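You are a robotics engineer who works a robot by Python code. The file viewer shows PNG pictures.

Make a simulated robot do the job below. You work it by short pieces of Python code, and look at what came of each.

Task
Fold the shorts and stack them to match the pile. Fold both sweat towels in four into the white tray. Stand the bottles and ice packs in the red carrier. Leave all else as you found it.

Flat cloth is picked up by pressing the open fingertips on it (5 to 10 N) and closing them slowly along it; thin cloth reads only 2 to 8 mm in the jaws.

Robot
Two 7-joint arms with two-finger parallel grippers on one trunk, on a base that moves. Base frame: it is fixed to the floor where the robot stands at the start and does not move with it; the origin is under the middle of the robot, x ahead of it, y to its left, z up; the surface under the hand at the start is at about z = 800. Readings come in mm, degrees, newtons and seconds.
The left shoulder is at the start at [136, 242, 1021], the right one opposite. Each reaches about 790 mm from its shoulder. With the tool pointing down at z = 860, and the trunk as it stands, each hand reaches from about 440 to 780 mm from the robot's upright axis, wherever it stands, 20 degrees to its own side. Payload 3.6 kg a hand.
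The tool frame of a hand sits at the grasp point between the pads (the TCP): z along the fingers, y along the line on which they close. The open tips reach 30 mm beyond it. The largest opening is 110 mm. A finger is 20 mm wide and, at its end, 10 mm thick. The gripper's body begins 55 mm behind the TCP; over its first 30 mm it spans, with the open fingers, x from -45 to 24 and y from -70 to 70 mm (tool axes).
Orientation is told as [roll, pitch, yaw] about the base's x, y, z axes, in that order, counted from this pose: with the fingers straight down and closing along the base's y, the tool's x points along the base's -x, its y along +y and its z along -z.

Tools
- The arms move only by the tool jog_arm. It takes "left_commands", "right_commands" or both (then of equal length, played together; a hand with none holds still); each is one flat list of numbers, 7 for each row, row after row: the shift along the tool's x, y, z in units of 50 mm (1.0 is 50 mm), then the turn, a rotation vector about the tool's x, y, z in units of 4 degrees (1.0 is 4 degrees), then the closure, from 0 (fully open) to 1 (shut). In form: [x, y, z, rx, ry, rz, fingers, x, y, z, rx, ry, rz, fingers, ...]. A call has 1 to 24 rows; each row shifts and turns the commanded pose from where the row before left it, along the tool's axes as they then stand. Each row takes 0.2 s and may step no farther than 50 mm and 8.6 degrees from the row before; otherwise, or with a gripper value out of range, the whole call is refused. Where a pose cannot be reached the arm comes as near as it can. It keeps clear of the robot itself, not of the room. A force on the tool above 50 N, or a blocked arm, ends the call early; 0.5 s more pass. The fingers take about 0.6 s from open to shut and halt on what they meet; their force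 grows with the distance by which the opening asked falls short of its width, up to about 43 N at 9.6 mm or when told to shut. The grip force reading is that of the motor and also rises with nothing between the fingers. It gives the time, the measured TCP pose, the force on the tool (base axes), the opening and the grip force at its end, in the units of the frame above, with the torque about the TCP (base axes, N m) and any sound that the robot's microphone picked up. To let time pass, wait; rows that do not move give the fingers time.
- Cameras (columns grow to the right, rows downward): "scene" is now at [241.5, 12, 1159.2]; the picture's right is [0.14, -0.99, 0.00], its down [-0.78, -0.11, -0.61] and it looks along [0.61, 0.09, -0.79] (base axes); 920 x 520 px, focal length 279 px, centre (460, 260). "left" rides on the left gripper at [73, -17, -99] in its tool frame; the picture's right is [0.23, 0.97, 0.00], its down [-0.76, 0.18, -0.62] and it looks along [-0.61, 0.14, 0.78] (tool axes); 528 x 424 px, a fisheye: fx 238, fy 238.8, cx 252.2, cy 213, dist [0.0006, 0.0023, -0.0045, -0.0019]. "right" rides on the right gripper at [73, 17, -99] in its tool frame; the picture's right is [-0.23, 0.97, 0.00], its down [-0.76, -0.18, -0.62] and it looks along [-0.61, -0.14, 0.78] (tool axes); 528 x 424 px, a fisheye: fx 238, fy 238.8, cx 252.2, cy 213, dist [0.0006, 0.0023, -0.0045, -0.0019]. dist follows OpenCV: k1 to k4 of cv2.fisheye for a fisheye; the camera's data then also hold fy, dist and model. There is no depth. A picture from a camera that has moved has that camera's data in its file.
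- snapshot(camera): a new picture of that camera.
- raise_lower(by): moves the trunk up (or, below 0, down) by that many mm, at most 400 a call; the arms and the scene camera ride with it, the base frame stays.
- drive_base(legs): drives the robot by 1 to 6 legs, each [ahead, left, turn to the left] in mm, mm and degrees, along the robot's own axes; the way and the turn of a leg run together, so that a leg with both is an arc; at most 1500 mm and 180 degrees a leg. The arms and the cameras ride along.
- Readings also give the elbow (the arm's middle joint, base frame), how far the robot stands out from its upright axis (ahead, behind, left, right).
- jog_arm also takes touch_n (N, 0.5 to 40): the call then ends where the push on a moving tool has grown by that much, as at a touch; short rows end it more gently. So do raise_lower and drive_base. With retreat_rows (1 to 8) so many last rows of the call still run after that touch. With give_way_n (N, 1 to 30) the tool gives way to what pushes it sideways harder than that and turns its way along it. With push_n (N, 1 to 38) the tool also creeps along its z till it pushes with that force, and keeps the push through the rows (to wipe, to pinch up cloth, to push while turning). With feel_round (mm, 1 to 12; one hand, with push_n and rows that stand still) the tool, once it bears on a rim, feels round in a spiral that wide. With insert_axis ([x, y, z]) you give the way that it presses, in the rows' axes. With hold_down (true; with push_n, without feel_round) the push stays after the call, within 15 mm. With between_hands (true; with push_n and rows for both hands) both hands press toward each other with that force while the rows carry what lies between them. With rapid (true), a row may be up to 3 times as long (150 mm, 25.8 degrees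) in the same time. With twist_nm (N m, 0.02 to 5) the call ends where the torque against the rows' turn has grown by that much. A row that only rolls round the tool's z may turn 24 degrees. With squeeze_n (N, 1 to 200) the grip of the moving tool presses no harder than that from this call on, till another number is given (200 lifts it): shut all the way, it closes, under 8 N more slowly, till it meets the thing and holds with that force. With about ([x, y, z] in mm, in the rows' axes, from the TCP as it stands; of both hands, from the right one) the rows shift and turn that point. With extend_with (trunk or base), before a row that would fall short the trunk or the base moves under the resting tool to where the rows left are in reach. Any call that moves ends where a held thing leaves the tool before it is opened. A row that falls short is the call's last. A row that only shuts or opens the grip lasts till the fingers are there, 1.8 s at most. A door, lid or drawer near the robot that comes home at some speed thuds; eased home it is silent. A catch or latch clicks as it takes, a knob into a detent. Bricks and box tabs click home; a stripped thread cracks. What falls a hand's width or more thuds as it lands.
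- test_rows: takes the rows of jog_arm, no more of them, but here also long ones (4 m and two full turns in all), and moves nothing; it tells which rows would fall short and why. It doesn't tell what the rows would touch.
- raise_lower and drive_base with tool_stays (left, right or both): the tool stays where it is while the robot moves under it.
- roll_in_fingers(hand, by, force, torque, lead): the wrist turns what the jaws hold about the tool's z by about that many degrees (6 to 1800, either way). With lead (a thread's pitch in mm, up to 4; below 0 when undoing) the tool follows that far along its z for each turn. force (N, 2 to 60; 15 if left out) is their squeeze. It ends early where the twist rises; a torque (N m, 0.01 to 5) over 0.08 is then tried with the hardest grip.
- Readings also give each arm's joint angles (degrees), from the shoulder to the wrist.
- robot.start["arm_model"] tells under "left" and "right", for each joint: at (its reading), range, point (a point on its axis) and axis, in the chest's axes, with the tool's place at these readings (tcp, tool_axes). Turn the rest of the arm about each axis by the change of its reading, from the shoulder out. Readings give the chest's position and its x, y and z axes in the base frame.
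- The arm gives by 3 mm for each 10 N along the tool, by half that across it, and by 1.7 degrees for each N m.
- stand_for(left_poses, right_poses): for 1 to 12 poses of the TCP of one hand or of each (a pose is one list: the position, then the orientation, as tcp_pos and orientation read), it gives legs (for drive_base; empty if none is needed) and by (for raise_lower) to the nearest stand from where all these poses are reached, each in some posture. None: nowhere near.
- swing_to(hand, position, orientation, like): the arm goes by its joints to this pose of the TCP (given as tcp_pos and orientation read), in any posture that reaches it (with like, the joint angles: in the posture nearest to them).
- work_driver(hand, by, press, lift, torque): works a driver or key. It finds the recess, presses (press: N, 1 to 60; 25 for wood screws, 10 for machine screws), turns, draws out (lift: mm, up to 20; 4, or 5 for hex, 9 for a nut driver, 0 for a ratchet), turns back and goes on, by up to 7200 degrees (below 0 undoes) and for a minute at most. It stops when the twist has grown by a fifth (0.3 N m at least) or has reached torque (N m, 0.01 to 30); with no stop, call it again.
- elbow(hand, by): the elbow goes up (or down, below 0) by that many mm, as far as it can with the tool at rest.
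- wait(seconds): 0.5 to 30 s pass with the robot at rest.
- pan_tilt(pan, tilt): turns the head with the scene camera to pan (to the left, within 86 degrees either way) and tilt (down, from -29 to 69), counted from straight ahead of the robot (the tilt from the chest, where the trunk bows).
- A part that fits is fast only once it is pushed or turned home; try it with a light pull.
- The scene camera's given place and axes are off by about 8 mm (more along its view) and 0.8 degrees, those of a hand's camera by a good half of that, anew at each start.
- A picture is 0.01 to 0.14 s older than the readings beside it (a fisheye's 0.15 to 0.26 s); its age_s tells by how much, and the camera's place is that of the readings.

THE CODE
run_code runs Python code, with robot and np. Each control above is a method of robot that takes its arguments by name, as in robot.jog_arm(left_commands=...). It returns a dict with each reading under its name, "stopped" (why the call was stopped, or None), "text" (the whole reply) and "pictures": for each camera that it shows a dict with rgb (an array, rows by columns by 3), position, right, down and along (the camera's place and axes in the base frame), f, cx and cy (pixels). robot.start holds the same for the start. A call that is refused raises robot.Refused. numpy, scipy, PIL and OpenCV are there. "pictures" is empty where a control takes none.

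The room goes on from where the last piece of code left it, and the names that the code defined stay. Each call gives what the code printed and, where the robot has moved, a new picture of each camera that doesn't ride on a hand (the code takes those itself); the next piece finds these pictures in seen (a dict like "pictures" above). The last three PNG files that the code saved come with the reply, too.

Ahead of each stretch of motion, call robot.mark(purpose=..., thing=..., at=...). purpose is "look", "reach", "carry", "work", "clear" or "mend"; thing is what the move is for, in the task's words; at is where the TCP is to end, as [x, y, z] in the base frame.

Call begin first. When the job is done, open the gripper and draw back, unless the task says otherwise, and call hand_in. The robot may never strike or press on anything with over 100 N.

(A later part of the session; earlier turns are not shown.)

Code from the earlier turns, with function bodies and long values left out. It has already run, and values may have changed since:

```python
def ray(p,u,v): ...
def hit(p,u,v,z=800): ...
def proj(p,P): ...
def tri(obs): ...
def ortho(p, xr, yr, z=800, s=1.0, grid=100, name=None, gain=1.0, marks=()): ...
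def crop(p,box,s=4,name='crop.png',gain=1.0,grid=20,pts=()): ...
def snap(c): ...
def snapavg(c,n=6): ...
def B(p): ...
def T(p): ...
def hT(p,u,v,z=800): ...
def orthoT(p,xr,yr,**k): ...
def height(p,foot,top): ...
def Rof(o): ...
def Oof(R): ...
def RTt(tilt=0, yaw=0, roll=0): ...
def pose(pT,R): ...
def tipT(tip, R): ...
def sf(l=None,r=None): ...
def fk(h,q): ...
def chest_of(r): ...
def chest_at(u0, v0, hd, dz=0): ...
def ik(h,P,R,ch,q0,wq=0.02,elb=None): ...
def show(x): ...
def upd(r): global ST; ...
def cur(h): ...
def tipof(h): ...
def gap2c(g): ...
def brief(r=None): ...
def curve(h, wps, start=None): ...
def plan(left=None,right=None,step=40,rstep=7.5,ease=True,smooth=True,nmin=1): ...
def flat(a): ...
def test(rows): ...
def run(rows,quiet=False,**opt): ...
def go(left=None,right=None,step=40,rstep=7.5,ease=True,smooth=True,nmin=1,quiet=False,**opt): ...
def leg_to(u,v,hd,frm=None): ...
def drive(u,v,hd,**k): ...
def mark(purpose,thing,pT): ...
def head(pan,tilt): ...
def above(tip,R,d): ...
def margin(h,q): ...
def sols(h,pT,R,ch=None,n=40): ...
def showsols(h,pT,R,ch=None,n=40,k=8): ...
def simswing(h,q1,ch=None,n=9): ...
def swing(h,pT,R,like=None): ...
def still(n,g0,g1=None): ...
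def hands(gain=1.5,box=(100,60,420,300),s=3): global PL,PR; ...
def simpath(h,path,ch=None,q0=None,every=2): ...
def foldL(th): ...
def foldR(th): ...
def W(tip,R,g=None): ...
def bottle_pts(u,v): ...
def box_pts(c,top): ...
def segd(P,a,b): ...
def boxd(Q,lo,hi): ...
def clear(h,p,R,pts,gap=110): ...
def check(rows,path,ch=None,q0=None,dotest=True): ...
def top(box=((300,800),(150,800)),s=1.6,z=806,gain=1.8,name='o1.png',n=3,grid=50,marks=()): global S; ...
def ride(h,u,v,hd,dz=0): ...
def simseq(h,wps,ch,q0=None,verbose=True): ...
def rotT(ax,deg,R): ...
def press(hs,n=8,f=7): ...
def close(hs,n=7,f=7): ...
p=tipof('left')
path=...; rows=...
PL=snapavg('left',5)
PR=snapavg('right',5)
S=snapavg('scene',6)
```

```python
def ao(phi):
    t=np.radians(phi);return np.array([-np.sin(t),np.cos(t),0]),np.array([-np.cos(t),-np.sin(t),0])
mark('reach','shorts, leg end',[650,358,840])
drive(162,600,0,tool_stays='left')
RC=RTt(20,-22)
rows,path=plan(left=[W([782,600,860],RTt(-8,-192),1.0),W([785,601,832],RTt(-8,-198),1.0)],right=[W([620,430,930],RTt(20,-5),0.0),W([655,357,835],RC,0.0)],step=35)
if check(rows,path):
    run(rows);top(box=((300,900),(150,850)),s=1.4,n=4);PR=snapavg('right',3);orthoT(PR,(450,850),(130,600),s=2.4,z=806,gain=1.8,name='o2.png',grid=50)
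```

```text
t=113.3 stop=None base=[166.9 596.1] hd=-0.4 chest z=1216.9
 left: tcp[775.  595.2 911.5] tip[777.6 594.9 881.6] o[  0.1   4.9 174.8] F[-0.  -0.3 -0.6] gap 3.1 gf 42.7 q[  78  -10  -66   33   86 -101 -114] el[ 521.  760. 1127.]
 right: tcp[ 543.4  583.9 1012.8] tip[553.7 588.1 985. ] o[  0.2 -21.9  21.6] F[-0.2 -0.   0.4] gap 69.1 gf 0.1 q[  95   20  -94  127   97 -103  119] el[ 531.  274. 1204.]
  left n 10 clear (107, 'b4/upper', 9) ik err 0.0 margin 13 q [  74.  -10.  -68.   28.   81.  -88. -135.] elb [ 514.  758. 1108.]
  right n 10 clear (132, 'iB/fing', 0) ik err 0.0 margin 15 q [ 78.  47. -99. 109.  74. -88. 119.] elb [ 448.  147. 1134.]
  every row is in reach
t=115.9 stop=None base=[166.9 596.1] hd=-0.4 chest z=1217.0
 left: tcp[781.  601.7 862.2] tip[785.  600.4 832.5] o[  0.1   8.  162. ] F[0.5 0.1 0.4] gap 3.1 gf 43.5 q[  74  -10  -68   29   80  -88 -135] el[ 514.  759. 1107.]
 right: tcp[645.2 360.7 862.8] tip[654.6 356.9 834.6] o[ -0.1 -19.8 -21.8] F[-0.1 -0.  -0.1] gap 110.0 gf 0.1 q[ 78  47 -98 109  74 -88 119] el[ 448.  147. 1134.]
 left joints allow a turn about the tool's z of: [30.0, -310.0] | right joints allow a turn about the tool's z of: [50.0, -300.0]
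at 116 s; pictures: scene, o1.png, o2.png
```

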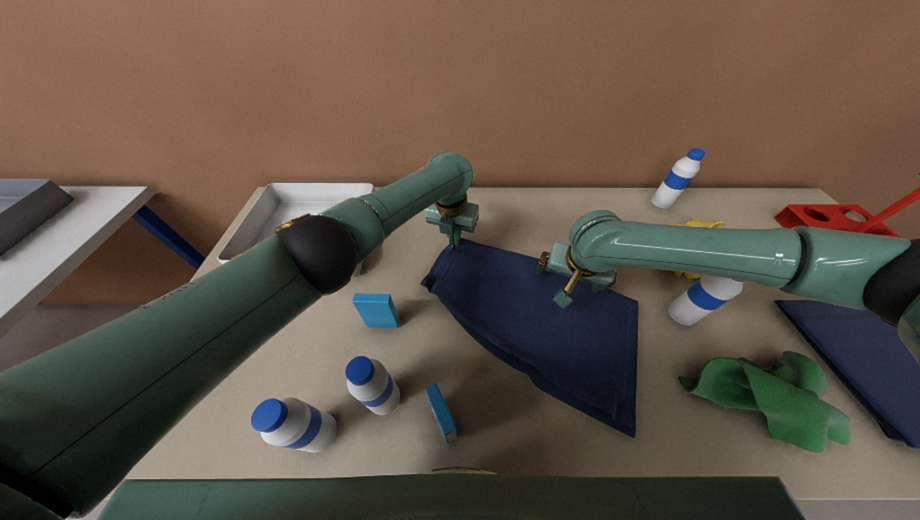

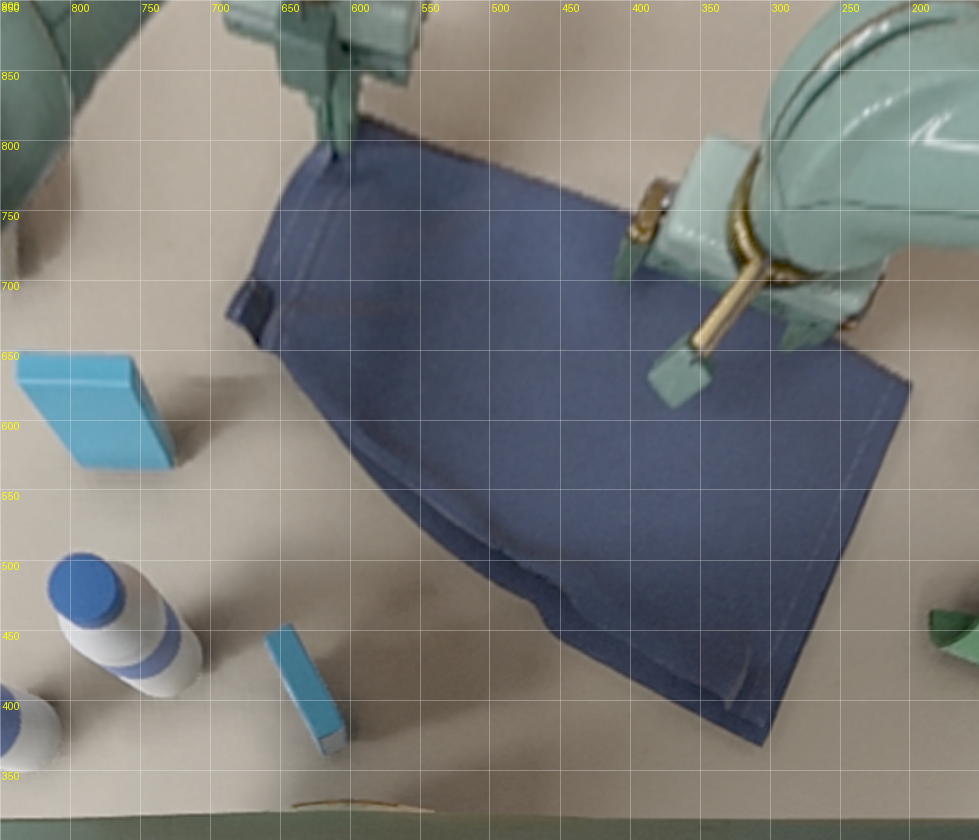

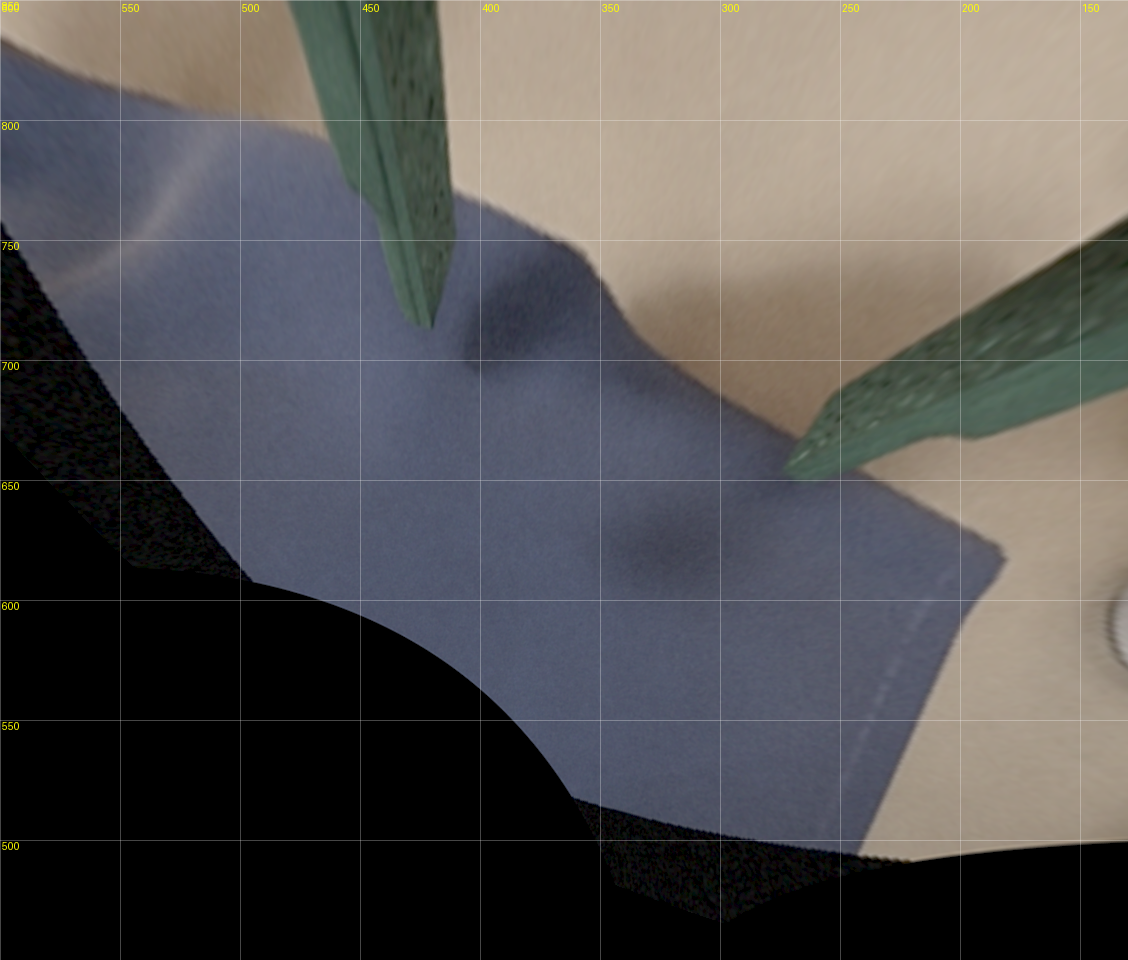

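```python
def PP(phi): return np.array([np.interp(phi,[-22,0,15,28],[785,770,755,740]),np.interp(phi,[-22,0,15,28],[600,648,664,668]),0])
def Cof(phi):
    a,o=ao(phi);a0,o0=ao(-22);d=np.array([662,353,0])-PP(-22)
    return PP(phi)+(d@a0)*a+(d@o0)*o
go(right=[W([662,353,815],RC,0.0)],step=15,quiet=True)
r=go(right=[W([662,353,795],RC,0.0)],step=4,ease=False,touch_n=2.5)
zc=tipof('right')[2];zl=tipof('left')[2]
def slideW(phis,zl,zc): return dict(left=[W(PP(f)+[0,0,zl],RTt(-8,-176+f),1.0) for f in phis],right=[W(Cof(f)+[0,0,zc],RTt(20,f),0.0) for f in phis])
rows,path=plan(**slideW([-15,-8,0,8,15,22,28],zl,zc),step=18);check(rows,path)
```

```text
t=118.3 stop=stopped in row 5 (right hand): the force on the tool changed by as much as was asked; the commanded pose now lies on the row's line, as far along as the tool got base=[166.9 596.1] hd=-0.4 chest z=1216.9
 left: tcp[780.9 601.8 862.2] tip[784.9 600.5 832.5] o[  0.1   8.  162. ] F[0.6 0.  0.7] gap 3.1 gf 43.2 q[  74  -10  -68   29   80  -88 -135] el[ 514.  759. 1107.]
 right: tcp[652.2 357.6 831.2] tip[661.6 353.8 803. ] o[ -0.1 -19.9 -21.7] F[0.1 0.2 1.5] gap 110.0 gf 0.1 q[ 74  45 -99 104  70 -83 116] el[ 448.  154. 1117.]
 right joints allow a turn about the tool's z of: [60.0, -300.0] | stopped in row 5 (right hand): the force on the tool changed by as much as was asked; the commanded pose now lies on the row's line, as far along as the tool got
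  left n 13 clear (73, 'iB/body', 12) ik err 0.0 margin 15 q [  67.    8.  -69.   62.   83. -107.  -65.] elb [ 507.  853. 1069.]
  right n 13 clear (128, 'b1/fore', 3) ik err 0.0 margin 31 q [ 75.  14. -84.  33.  97. -62.   8.] elb [ 518.  311. 1102.]
  every row is in reach
at 118 s; pictures: scene
```

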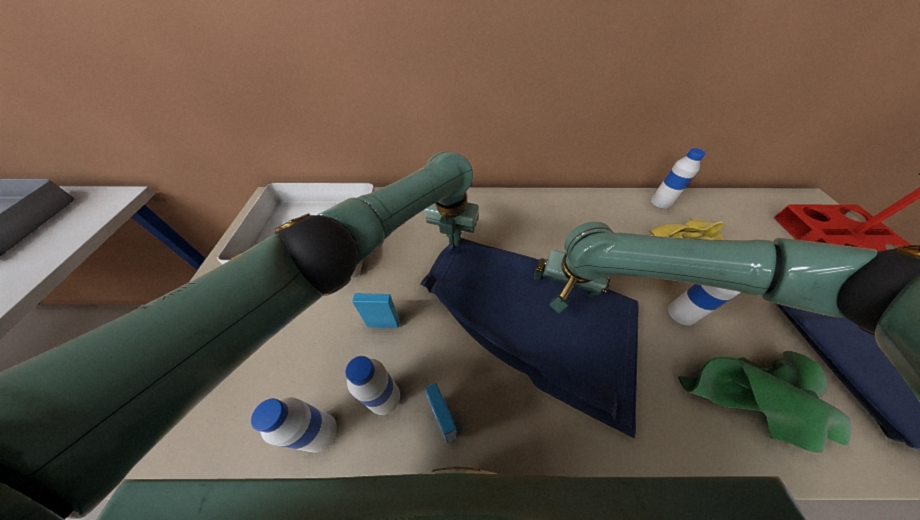

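```python
mark('work','shorts, turn them so the waistband end faces me',Cof(28)+[0,0,830])
r=go(**slideW([-15,-8],zl,zc-1.0),step=16)
top(box=((300,1000),(100,850)),s=1.3,n=4)
```

```text
t=119.7 stop=None base=[166.9 596.1] hd=-0.4 chest z=1216.9
 left: tcp[771.5 630.8 861.9] tip[775.7 630.4 832.2] o[  0.1   8.1 175.8] F[ 0.6 -0.4  0.1] gap 3.1 gf 42.9 q[  71   -1  -68   44   80  -95 -113] el[ 514.  805. 1087.]
 right: tcp[705.7 361.9 830.5] tip[716.  360.4 802.4] o[ -0.  -20.3  -8.2] F[-0.7  0.7  1.7] gap 110.0 gf 0.1 q[ 75  42 -96  92  72 -73  91] el[ 462.  170. 1116.]
 left joints allow a turn about the tool's z of: [60.0, -290.0] | right joints allow a turn about the tool's z of: [80.0, -270.0]
at 120 s; pictures: scene, o1.png
```

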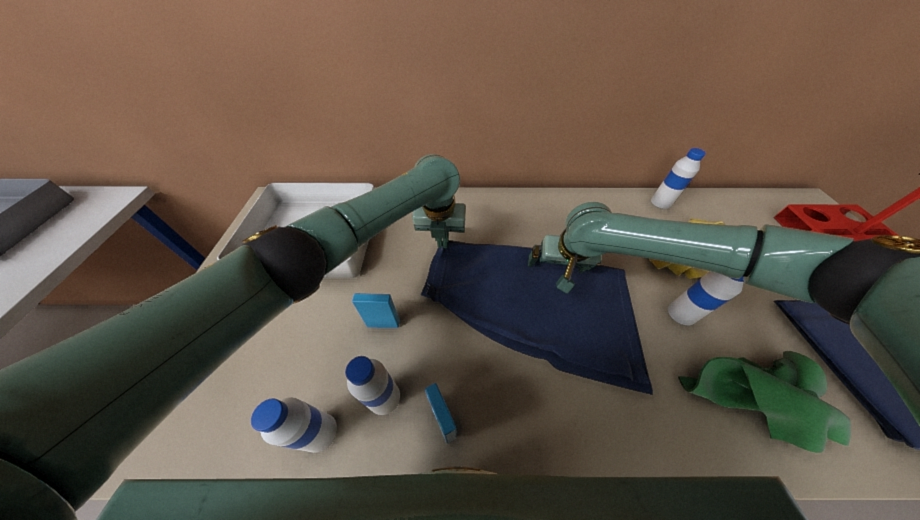

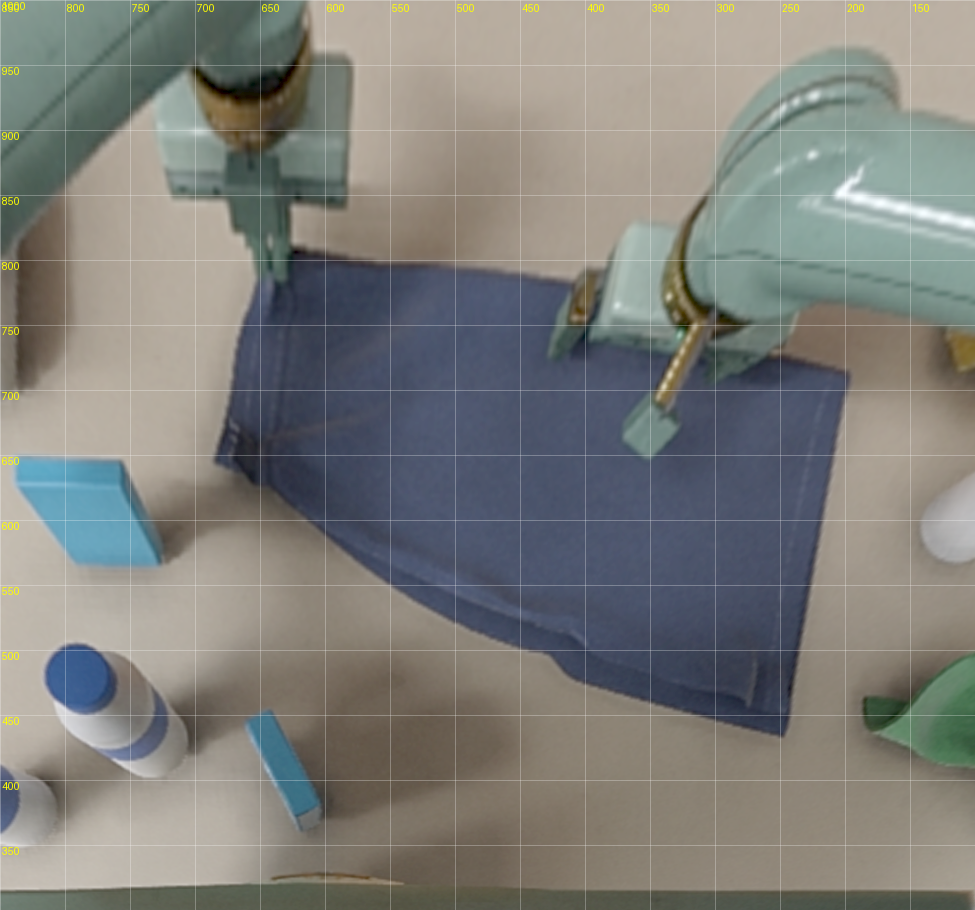

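```python
_Ph=[-22,-8,0,15,33,45,60,75,90]
def PP(phi): return np.array([np.interp(phi,_Ph,[785,775.5,768,748,705,650,590,525,470]),np.interp(phi,_Ph,[600,630.5,648,664,668,655,617,574,540]),0])
rows,path=plan(**slideW([0,8,15,24,33,39,45,52,60,68,75,83,90],zl,zc-1.3),step=22)
if check(rows,path):
    mark('work','shorts, turn them so the waistband faces me',Cof(90)+[0,0,830])
    r=go(**slideW([0,8,15,24,33,39,45],zl,zc-1.3),step=22)
    top(box=((300,1050),(50,850)),s=1.2,n=4)
```

```text
left n 20 clear (25, 'iB/body', 9) ik err 0.0 margin 21 q [  66.   -2.  -93.   97.  105. -125.   58.] elb [ 496.  798. 1053.]
  right n 20 clear (127, 'b1/fore', 0) ik err 0.0 margin 33 q [ 71.  16. -80.  53. 107. -78. -36.] elb [ 507.  296. 1083.]
  every row is in reach
t=122.2 stop=None base=[166.9 596.1] hd=-0.4 chest z=1216.9
 left: tcp[647.4 650.8 862.4] tip[650.  654.1 832.7] o[  -0.2    8.  -130.9] F[ 0.9 -0.3  0.1] gap 3.1 gf 43.2 q[  62   13  -73   86   90 -121  -24] el[ 491.  885. 1045.]
 right: tcp[822.5 438.1 828.8] tip[829.7 445.3 800.6] o[  0.2 -19.8  44.8] F[-0.8 -0.3  1.3] gap 110.0 gf 0.0 q[ 74  14 -82  38 100 -65  -6] el[ 515.  305. 1096.]
 left joints allow a turn about the tool's z of: [140.0, -190.0] | right joints allow a turn about the tool's z of: [180.0, -160.0]
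at 122 s; pictures: scene, o1.png
```

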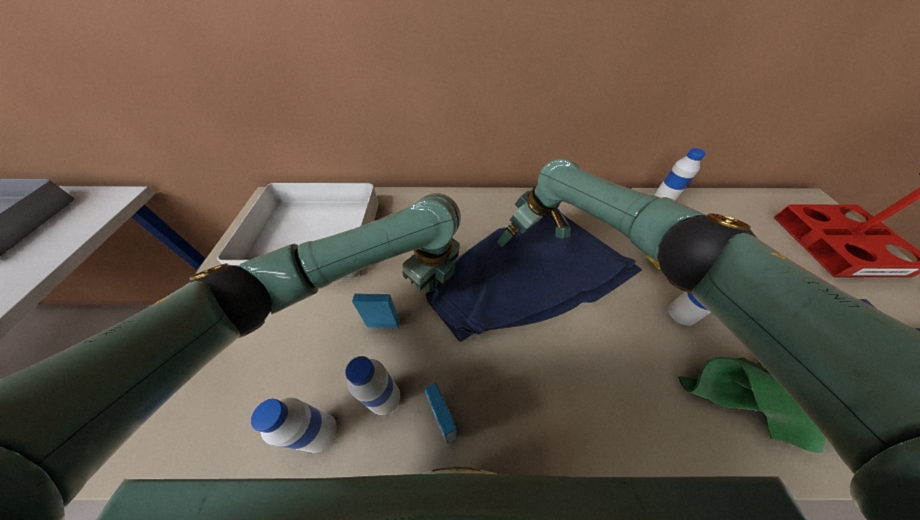

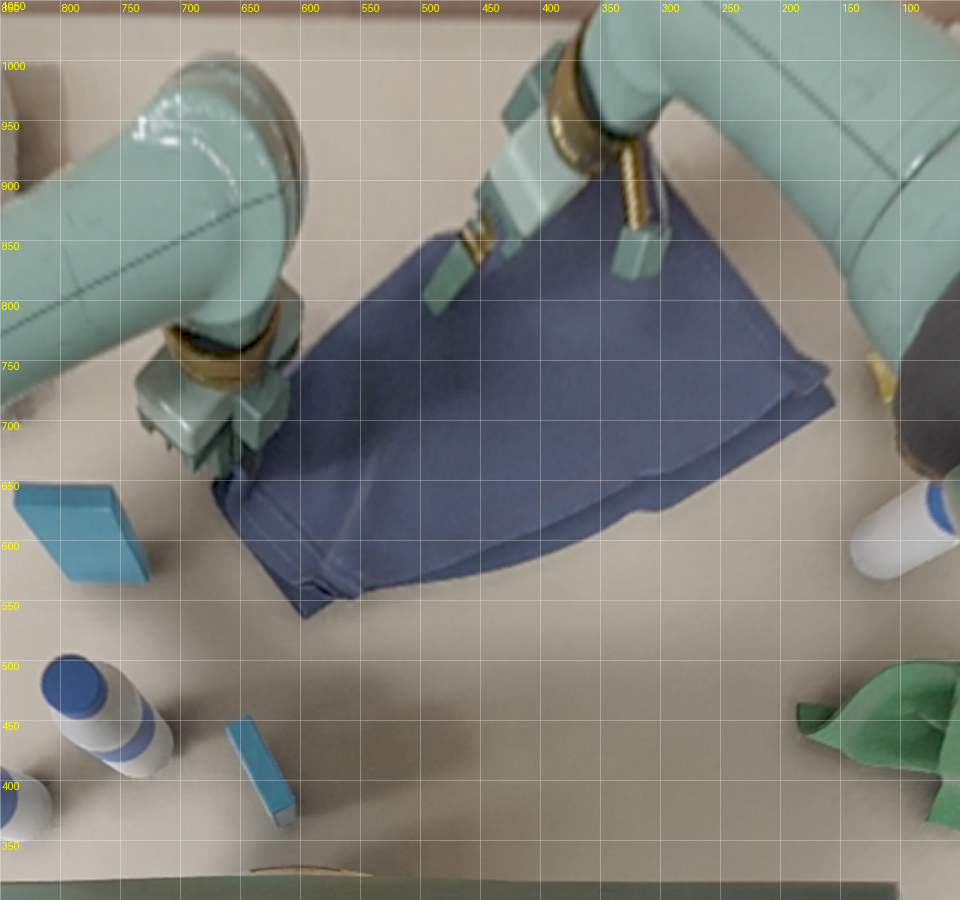

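```python
r=go(**slideW([52,60,68,75,83,90],zl,zc-3.2),step=22)
top(box=((250,1050),(50,850)),s=1.2,n=4);hands(box=(0,0,528,424),s=1.8,gain=1.9)
```

```text
t=124.8 stop=None base=[166.9 596.1] hd=-0.4 chest z=1216.9
 left: tcp[469.9 535.6 861.9] tip[469.6 539.8 832.2] o[  0.    8.1 -85.9] F[ 0.6  0.  -0.2] gap 3.1 gf 43.0 q[  66   -2  -93   97  105 -125   58] el[ 495.  797. 1052.]
 right: tcp[744.5 507.7 829.6] tip[744.4 517.9 801.4] o[  0.2 -20.   90.2] F[ 0.5 -0.9  4.1] gap 110.0 gf 0.1 q[ 71  16 -81  54 108 -77 -37] el[ 508.  295. 1084.]
 left joints allow a turn about the tool's z of: [240.0, -120.0] | right joints allow a turn about the tool's z of: [230.0, -130.0]
at 125 s; pictures: scene, o1.png, hands.png
```

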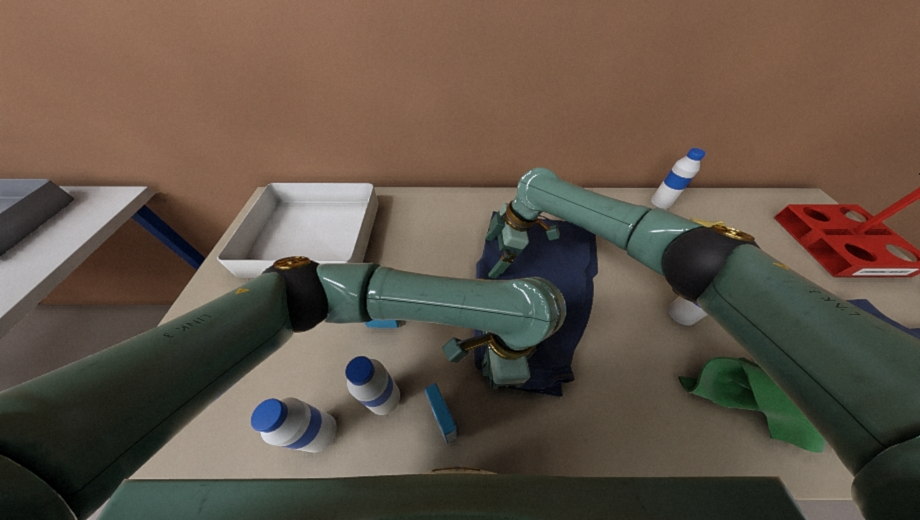

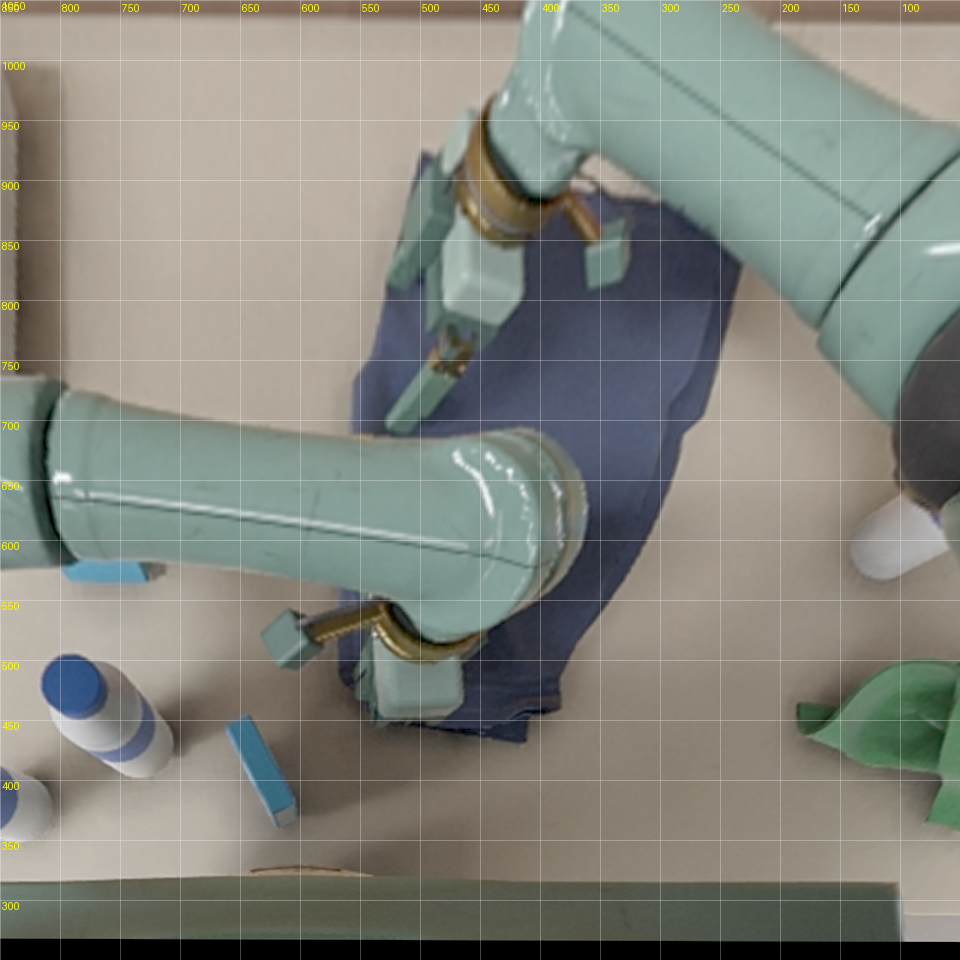

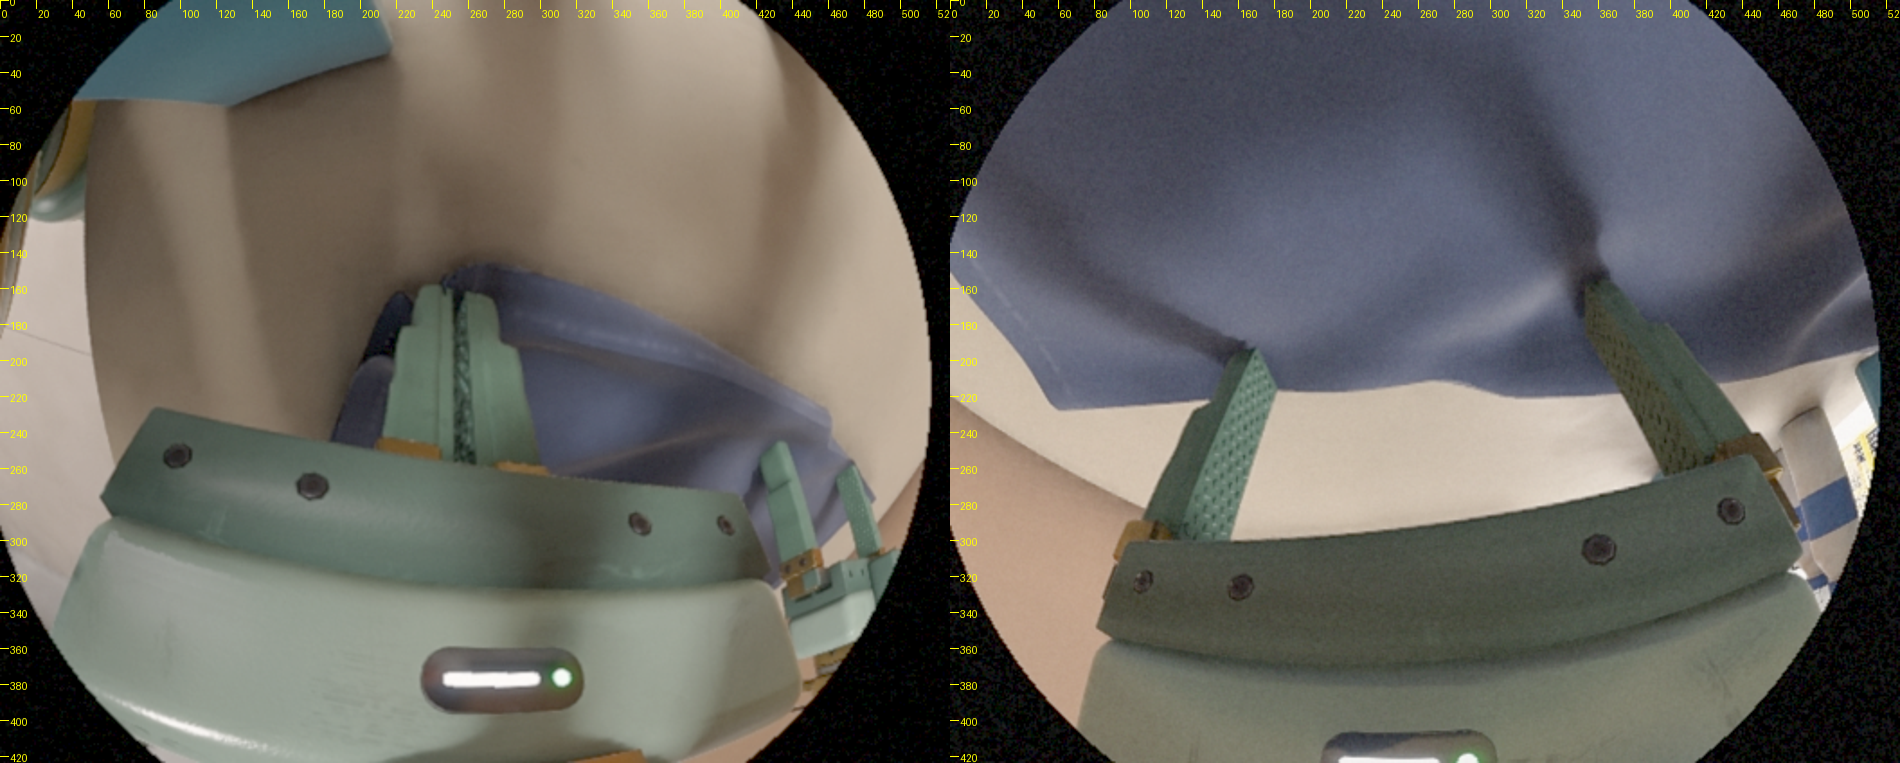

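```python
mark('work','shorts, draw the waistband over the table edge',[270,536,862])
drive(166.9-200,592,-0.4)
top(box=((150,900),(100,750)),s=1.4,n=4);hands(box=(0,0,528,424),s=1.8,gain=1.9)
```

```text
t=126.7 stop=None base=[-32.6 594.1] hd=-0.5 chest z=1216.7
 left: tcp[270.1 530.  862.2] tip[269.8 534.2 832.5] o[  0.    8.1 -86.1] F[ 0.3  0.2 -0.4] gap 3.1 gf 42.5 q[  66   -2  -93   97  105 -125   58] el[ 296.  792. 1052.]
 right: tcp[544.3 501.3 829.5] tip[544.2 511.6 801.3] o[  0.2 -20.2  90. ] F[0.4 0.7 3.8] gap 110.0 gf 0.1 q[ 71  16 -80  54 108 -77 -37] el[ 307.  289. 1084.]
at 127 s; pictures: scene, o1.png, hands.png
```

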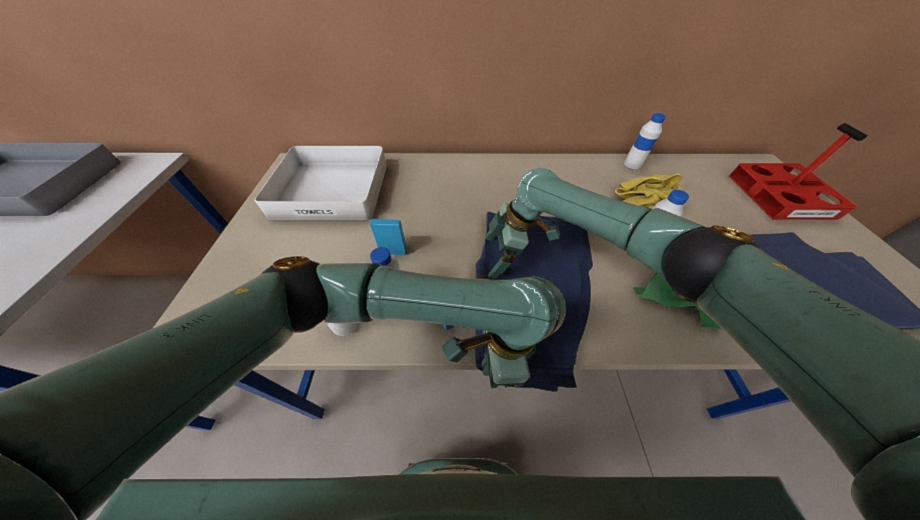

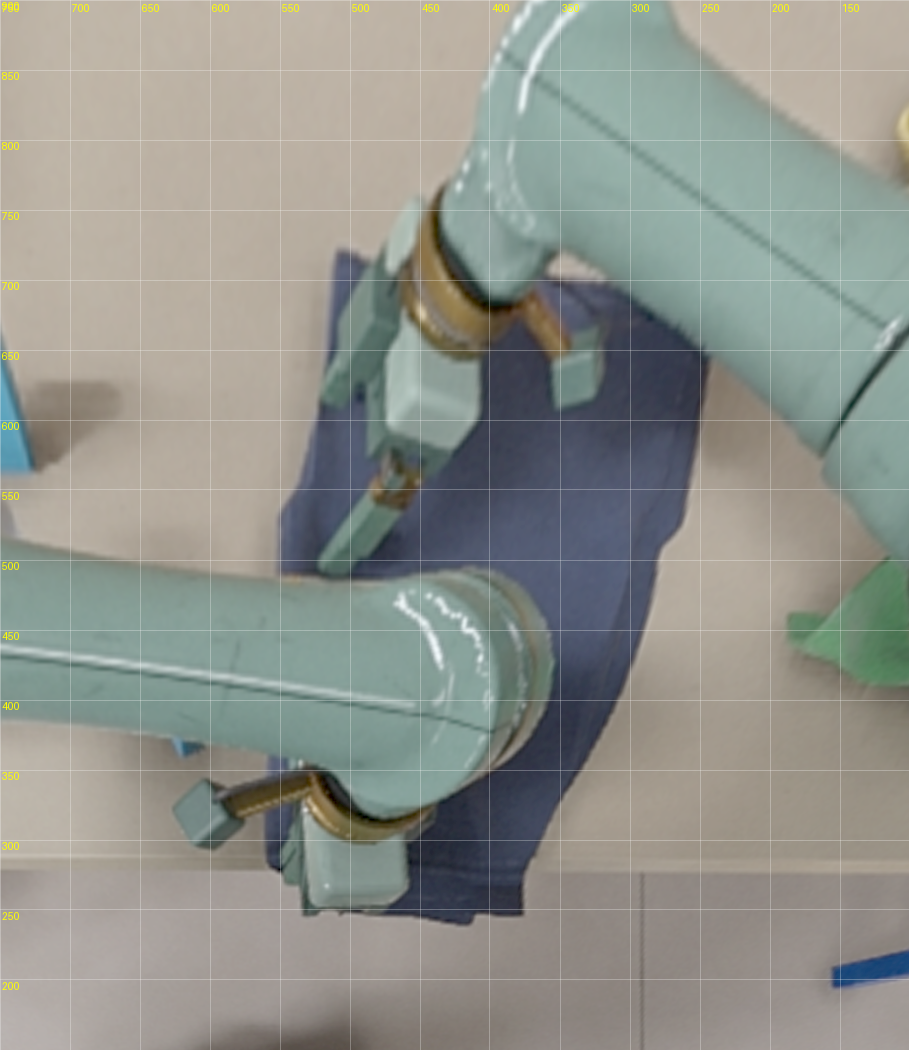

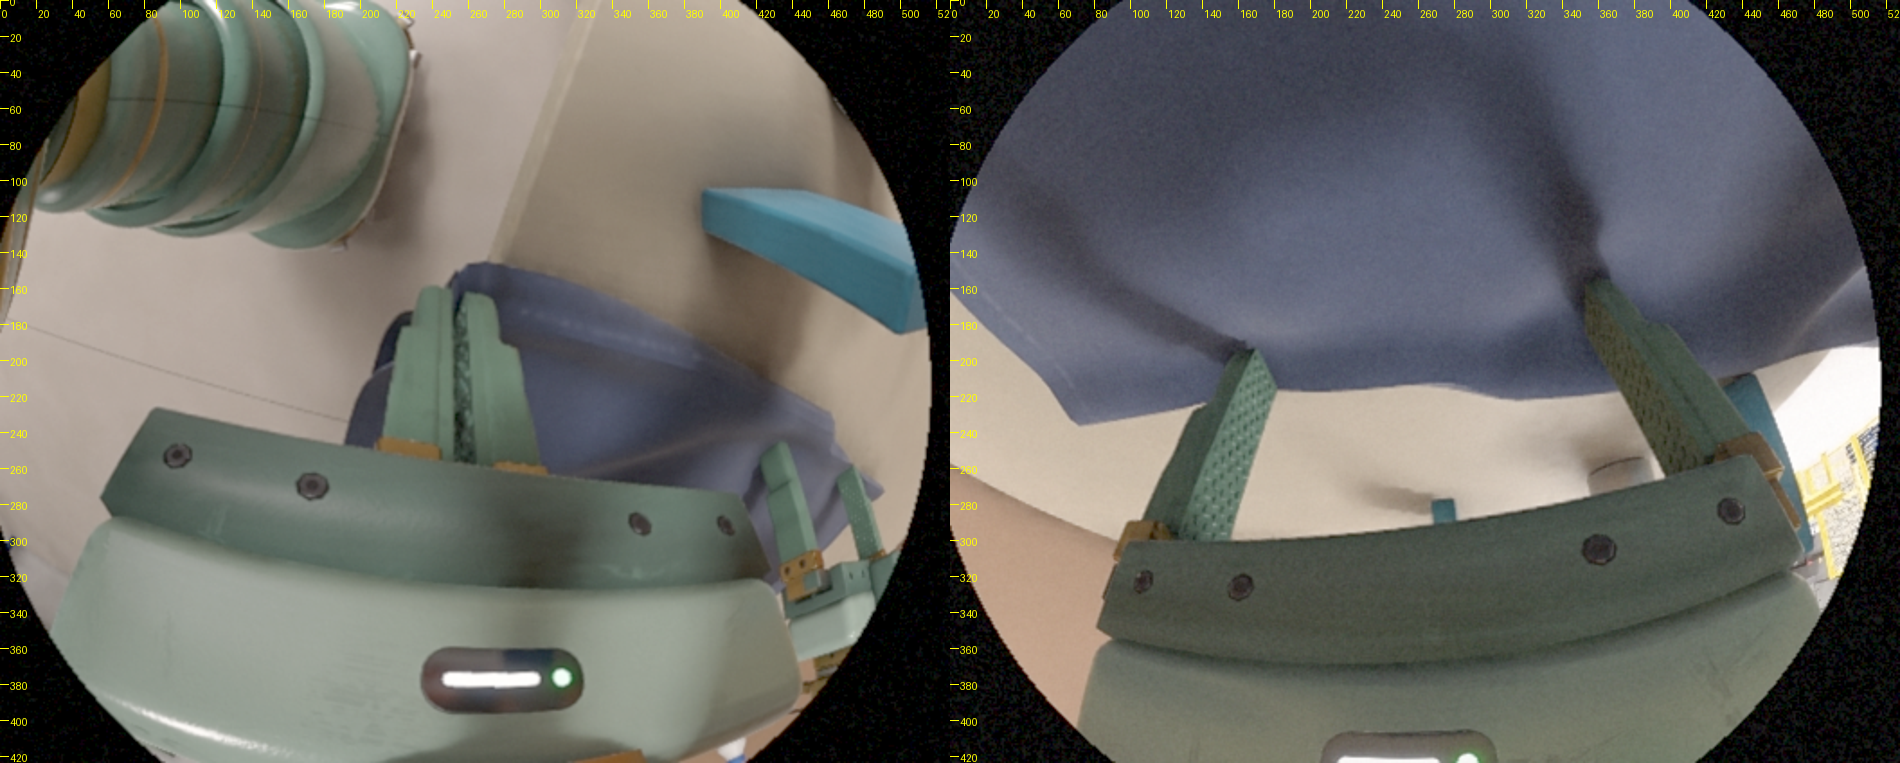

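```python
mark('clear','shorts',[250,560,930])
p=tipof('left');R=cur('left')[1]
go(left=[W([268,516,826],R,1.0)],step=10,quiet=True)
run({'left':still(1,gap2c(40))},quiet=True)
rows,path=plan(left=[W([262,520,865],R,gap2c(50)),W([265,570,965],RTt(-5,-88),gap2c(60))],right=[W([544,511,840],RTt(20,90),0.0),W([400,330,965],RTt(5,90),gap2c(60))],step=35)
if check(rows,path):
    run(rows,quiet=True)
    mark('reach','shorts, waistband at the table edge',[250,470,806])
    drive(-235,470,0)
    top(box=((150,850),(130,700)),s=1.6,n=6);crop(S,(390,200,600,360),s=6,gain=2.0,name='c1.png',grid=10)
```

```text
left n 10 clear (73, 'b3/upper', 0) ik err 0.0 margin 18 q [  85.    5.  -87.  116.  128. -127.   68.] elb [ 338.  829. 1153.]
  right n 10 clear (111, 'iA/body', 0) ik err 0.0 margin 30 q [  91.   60.  -88.  114.  120. -101.   -5.] elb [ 208.   94. 1196.]
  every row is in reach
t=134.0 stop=None base=[-228.2  470.5] hd=0.4 chest z=1216.9
 left: tcp[ 65.7 447.9 995.1] tip[ 65.6 450.5 965.2] o[  0.1   5.  -87. ] F[ 0.4 -0.1 -0.1] gap 60.1 gf 0.1 q[  85    5  -86  116  128 -127   69] el[ 135.  711. 1153.]
 right: tcp[203.  209.1 994.2] tip[203.2 211.7 964.3] o[-0.3 -4.9 90.7] F[-0.1  0.1  0.3] gap 60.1 gf 0.0 q[  89   60  -86  115  120 -102   -4] el[  14.  -26. 1192.]
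at 134 s; pictures: scene, o1.png, c1.png
```

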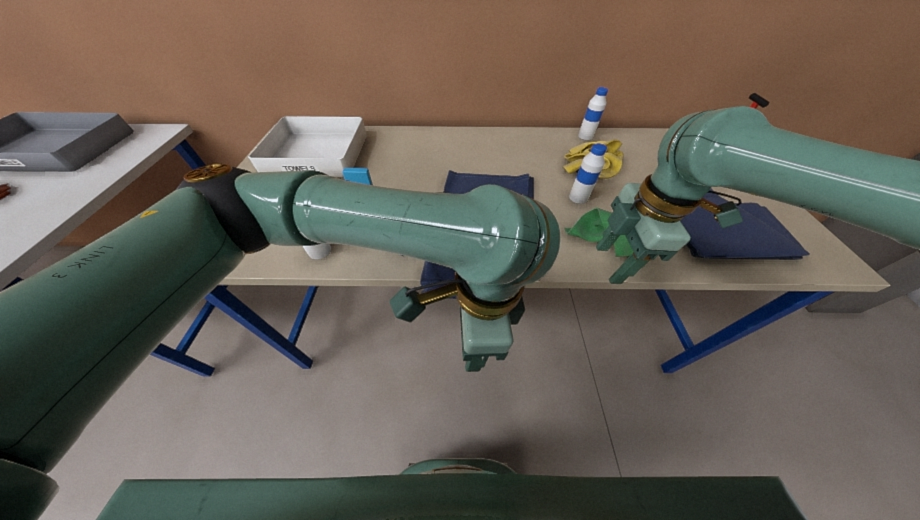

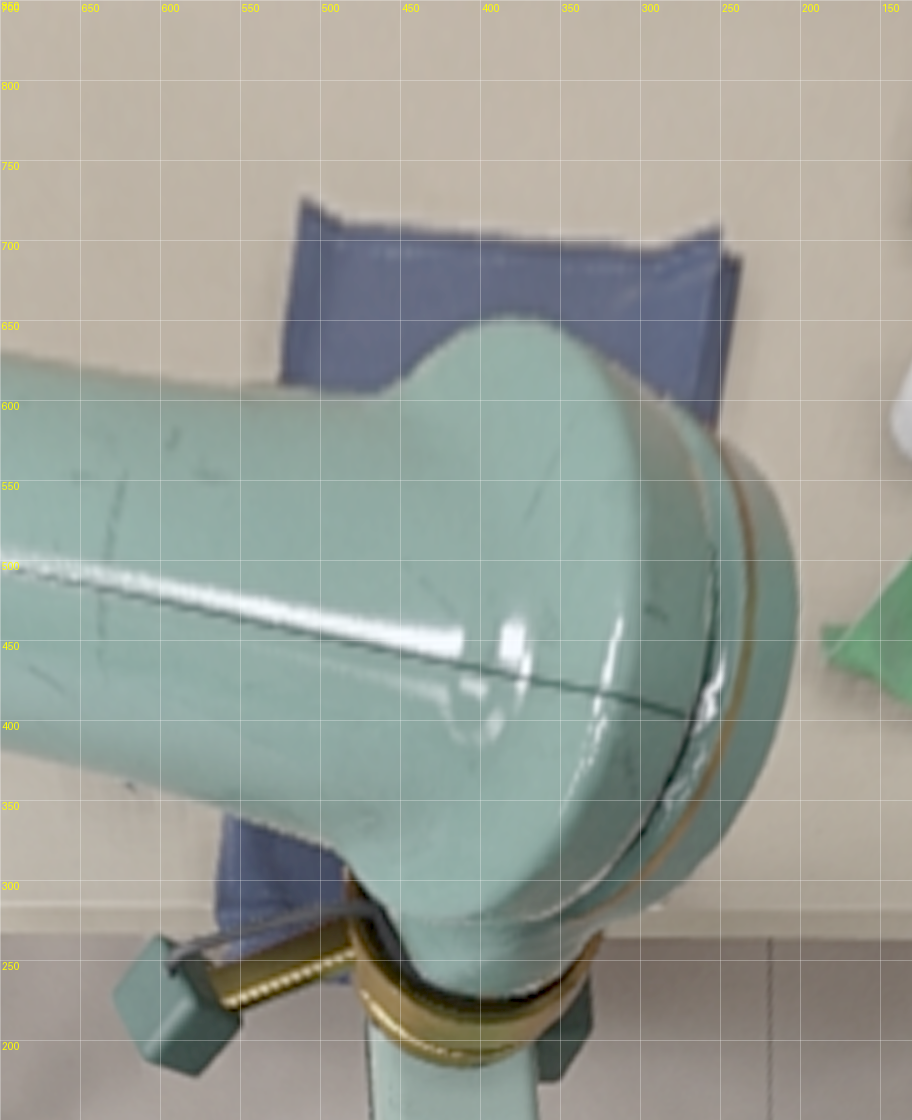

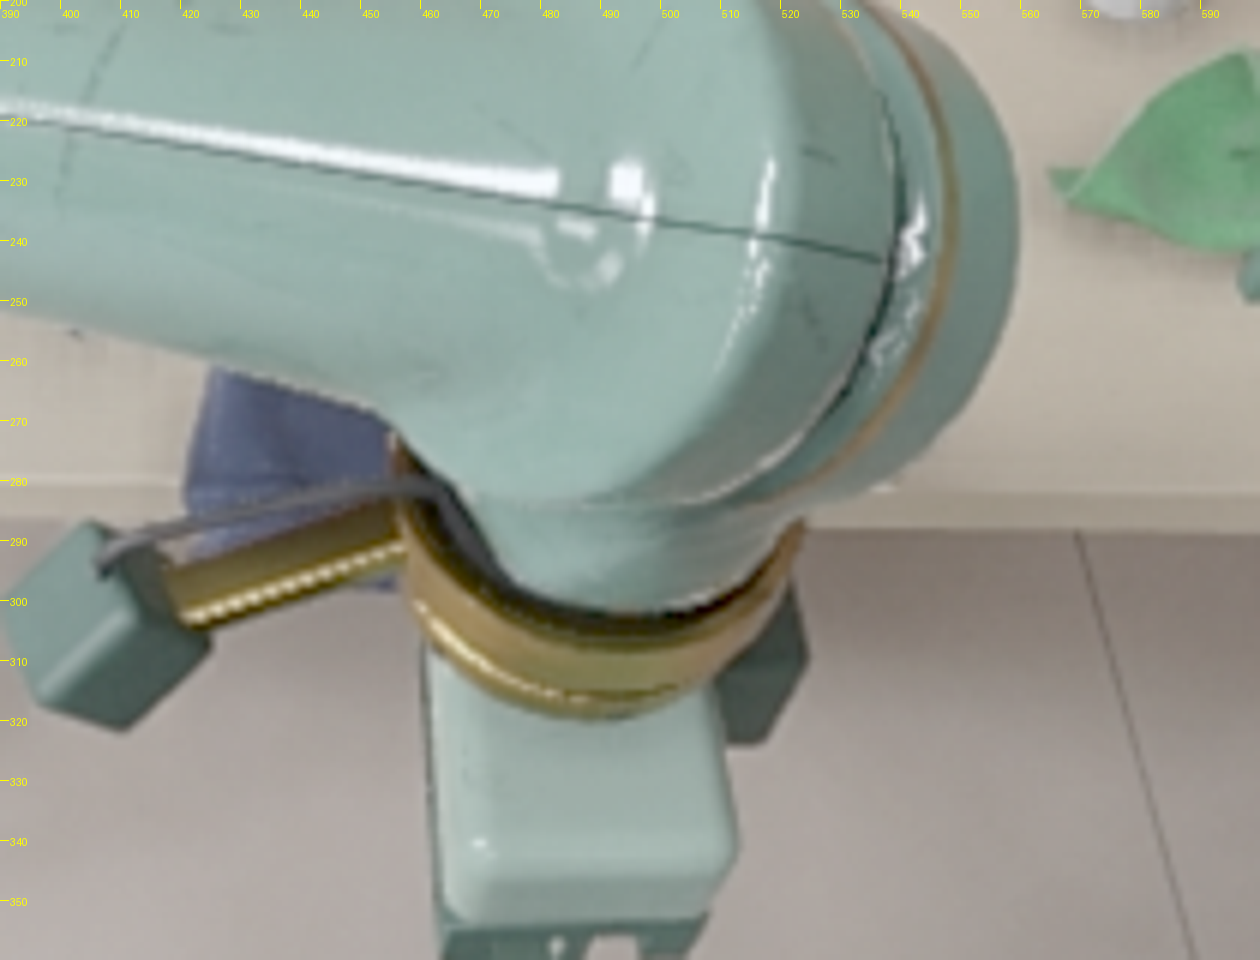

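```python
def RH(h,tilt,yaw=0): return rotT('z',yaw,rotT('y',-tilt,RTt(0,-90 if h=='left' else 90)))
rows,path=plan(left=[W([130,540,900],RH('left',35)),W([195,548,815],RH('left',72,-6),gap2c(60))],right=[W([200,310,900],RH('right',35)),W([195,398,815],RH('right',72,6),gap2c(60))],step=35)
check(rows,path)
```

```text
left n 11 clear (165, 'iA/fing', 10) ik err 0.0 margin 8 q [  66.   19. -131.  110.   15. -121.   76.] elb [  78.  793. 1043.]
  right n 11 clear (252, 'iA/fing', 10) ik err 0.0 margin 10 q [  53.   26. -114.  109.   -1. -111.   57.] elb [  34.  116. 1002.]
  every row is in reach
at 134 s; pictures: scene
```

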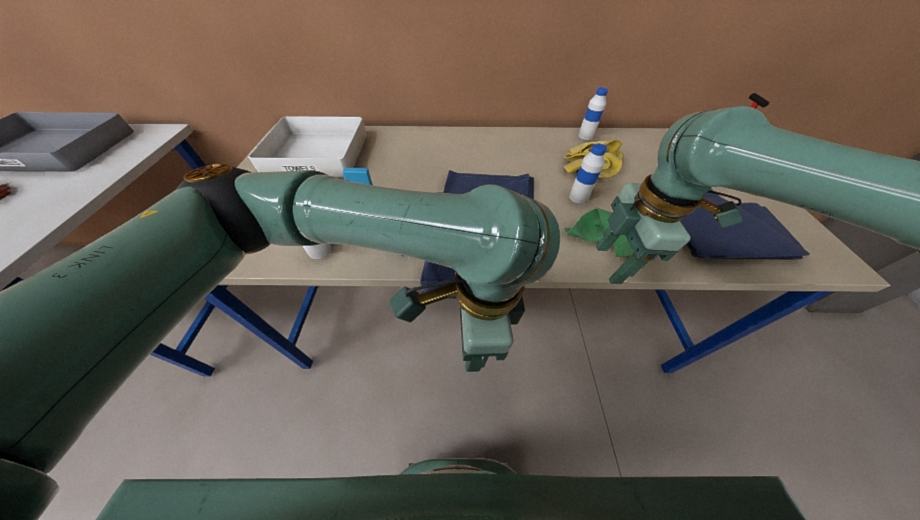

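```python
run(rows)
top(box=((150,800),(150,700)),s=1.7,n=6);hands(box=(0,0,528,330),s=1.8,gain=2.0)
```

```text
t=136.7 stop=None base=[-228.3  470.4] hd=0.4 chest z=1217.3
 left: tcp[165.5 551.1 824.1] tip[193.8 548.1 814.7] o[ 71.8  -0.1 -96. ] F[ 0.  -0.6  0.5] gap 60.1 gf 0.2 q[  63   21 -127  110   11 -118   71] el[  65.  805. 1034.]
 right: tcp[165.3 395.5 824.3] tip[193.7 398.5 815. ] o[-71.9   0.   96. ] F[-0.3 -0.4  0.5] gap 60.1 gf 0.1 q[  53   26 -115  110    0 -111   57] el[  34.  117. 1002.]
 left joints allow a turn about the tool's z of: [270.0, -210.0] | right joints allow a turn about the tool's z of: [200.0, -270.0]
at 137 s; pictures: scene, o1.png, hands.png
```

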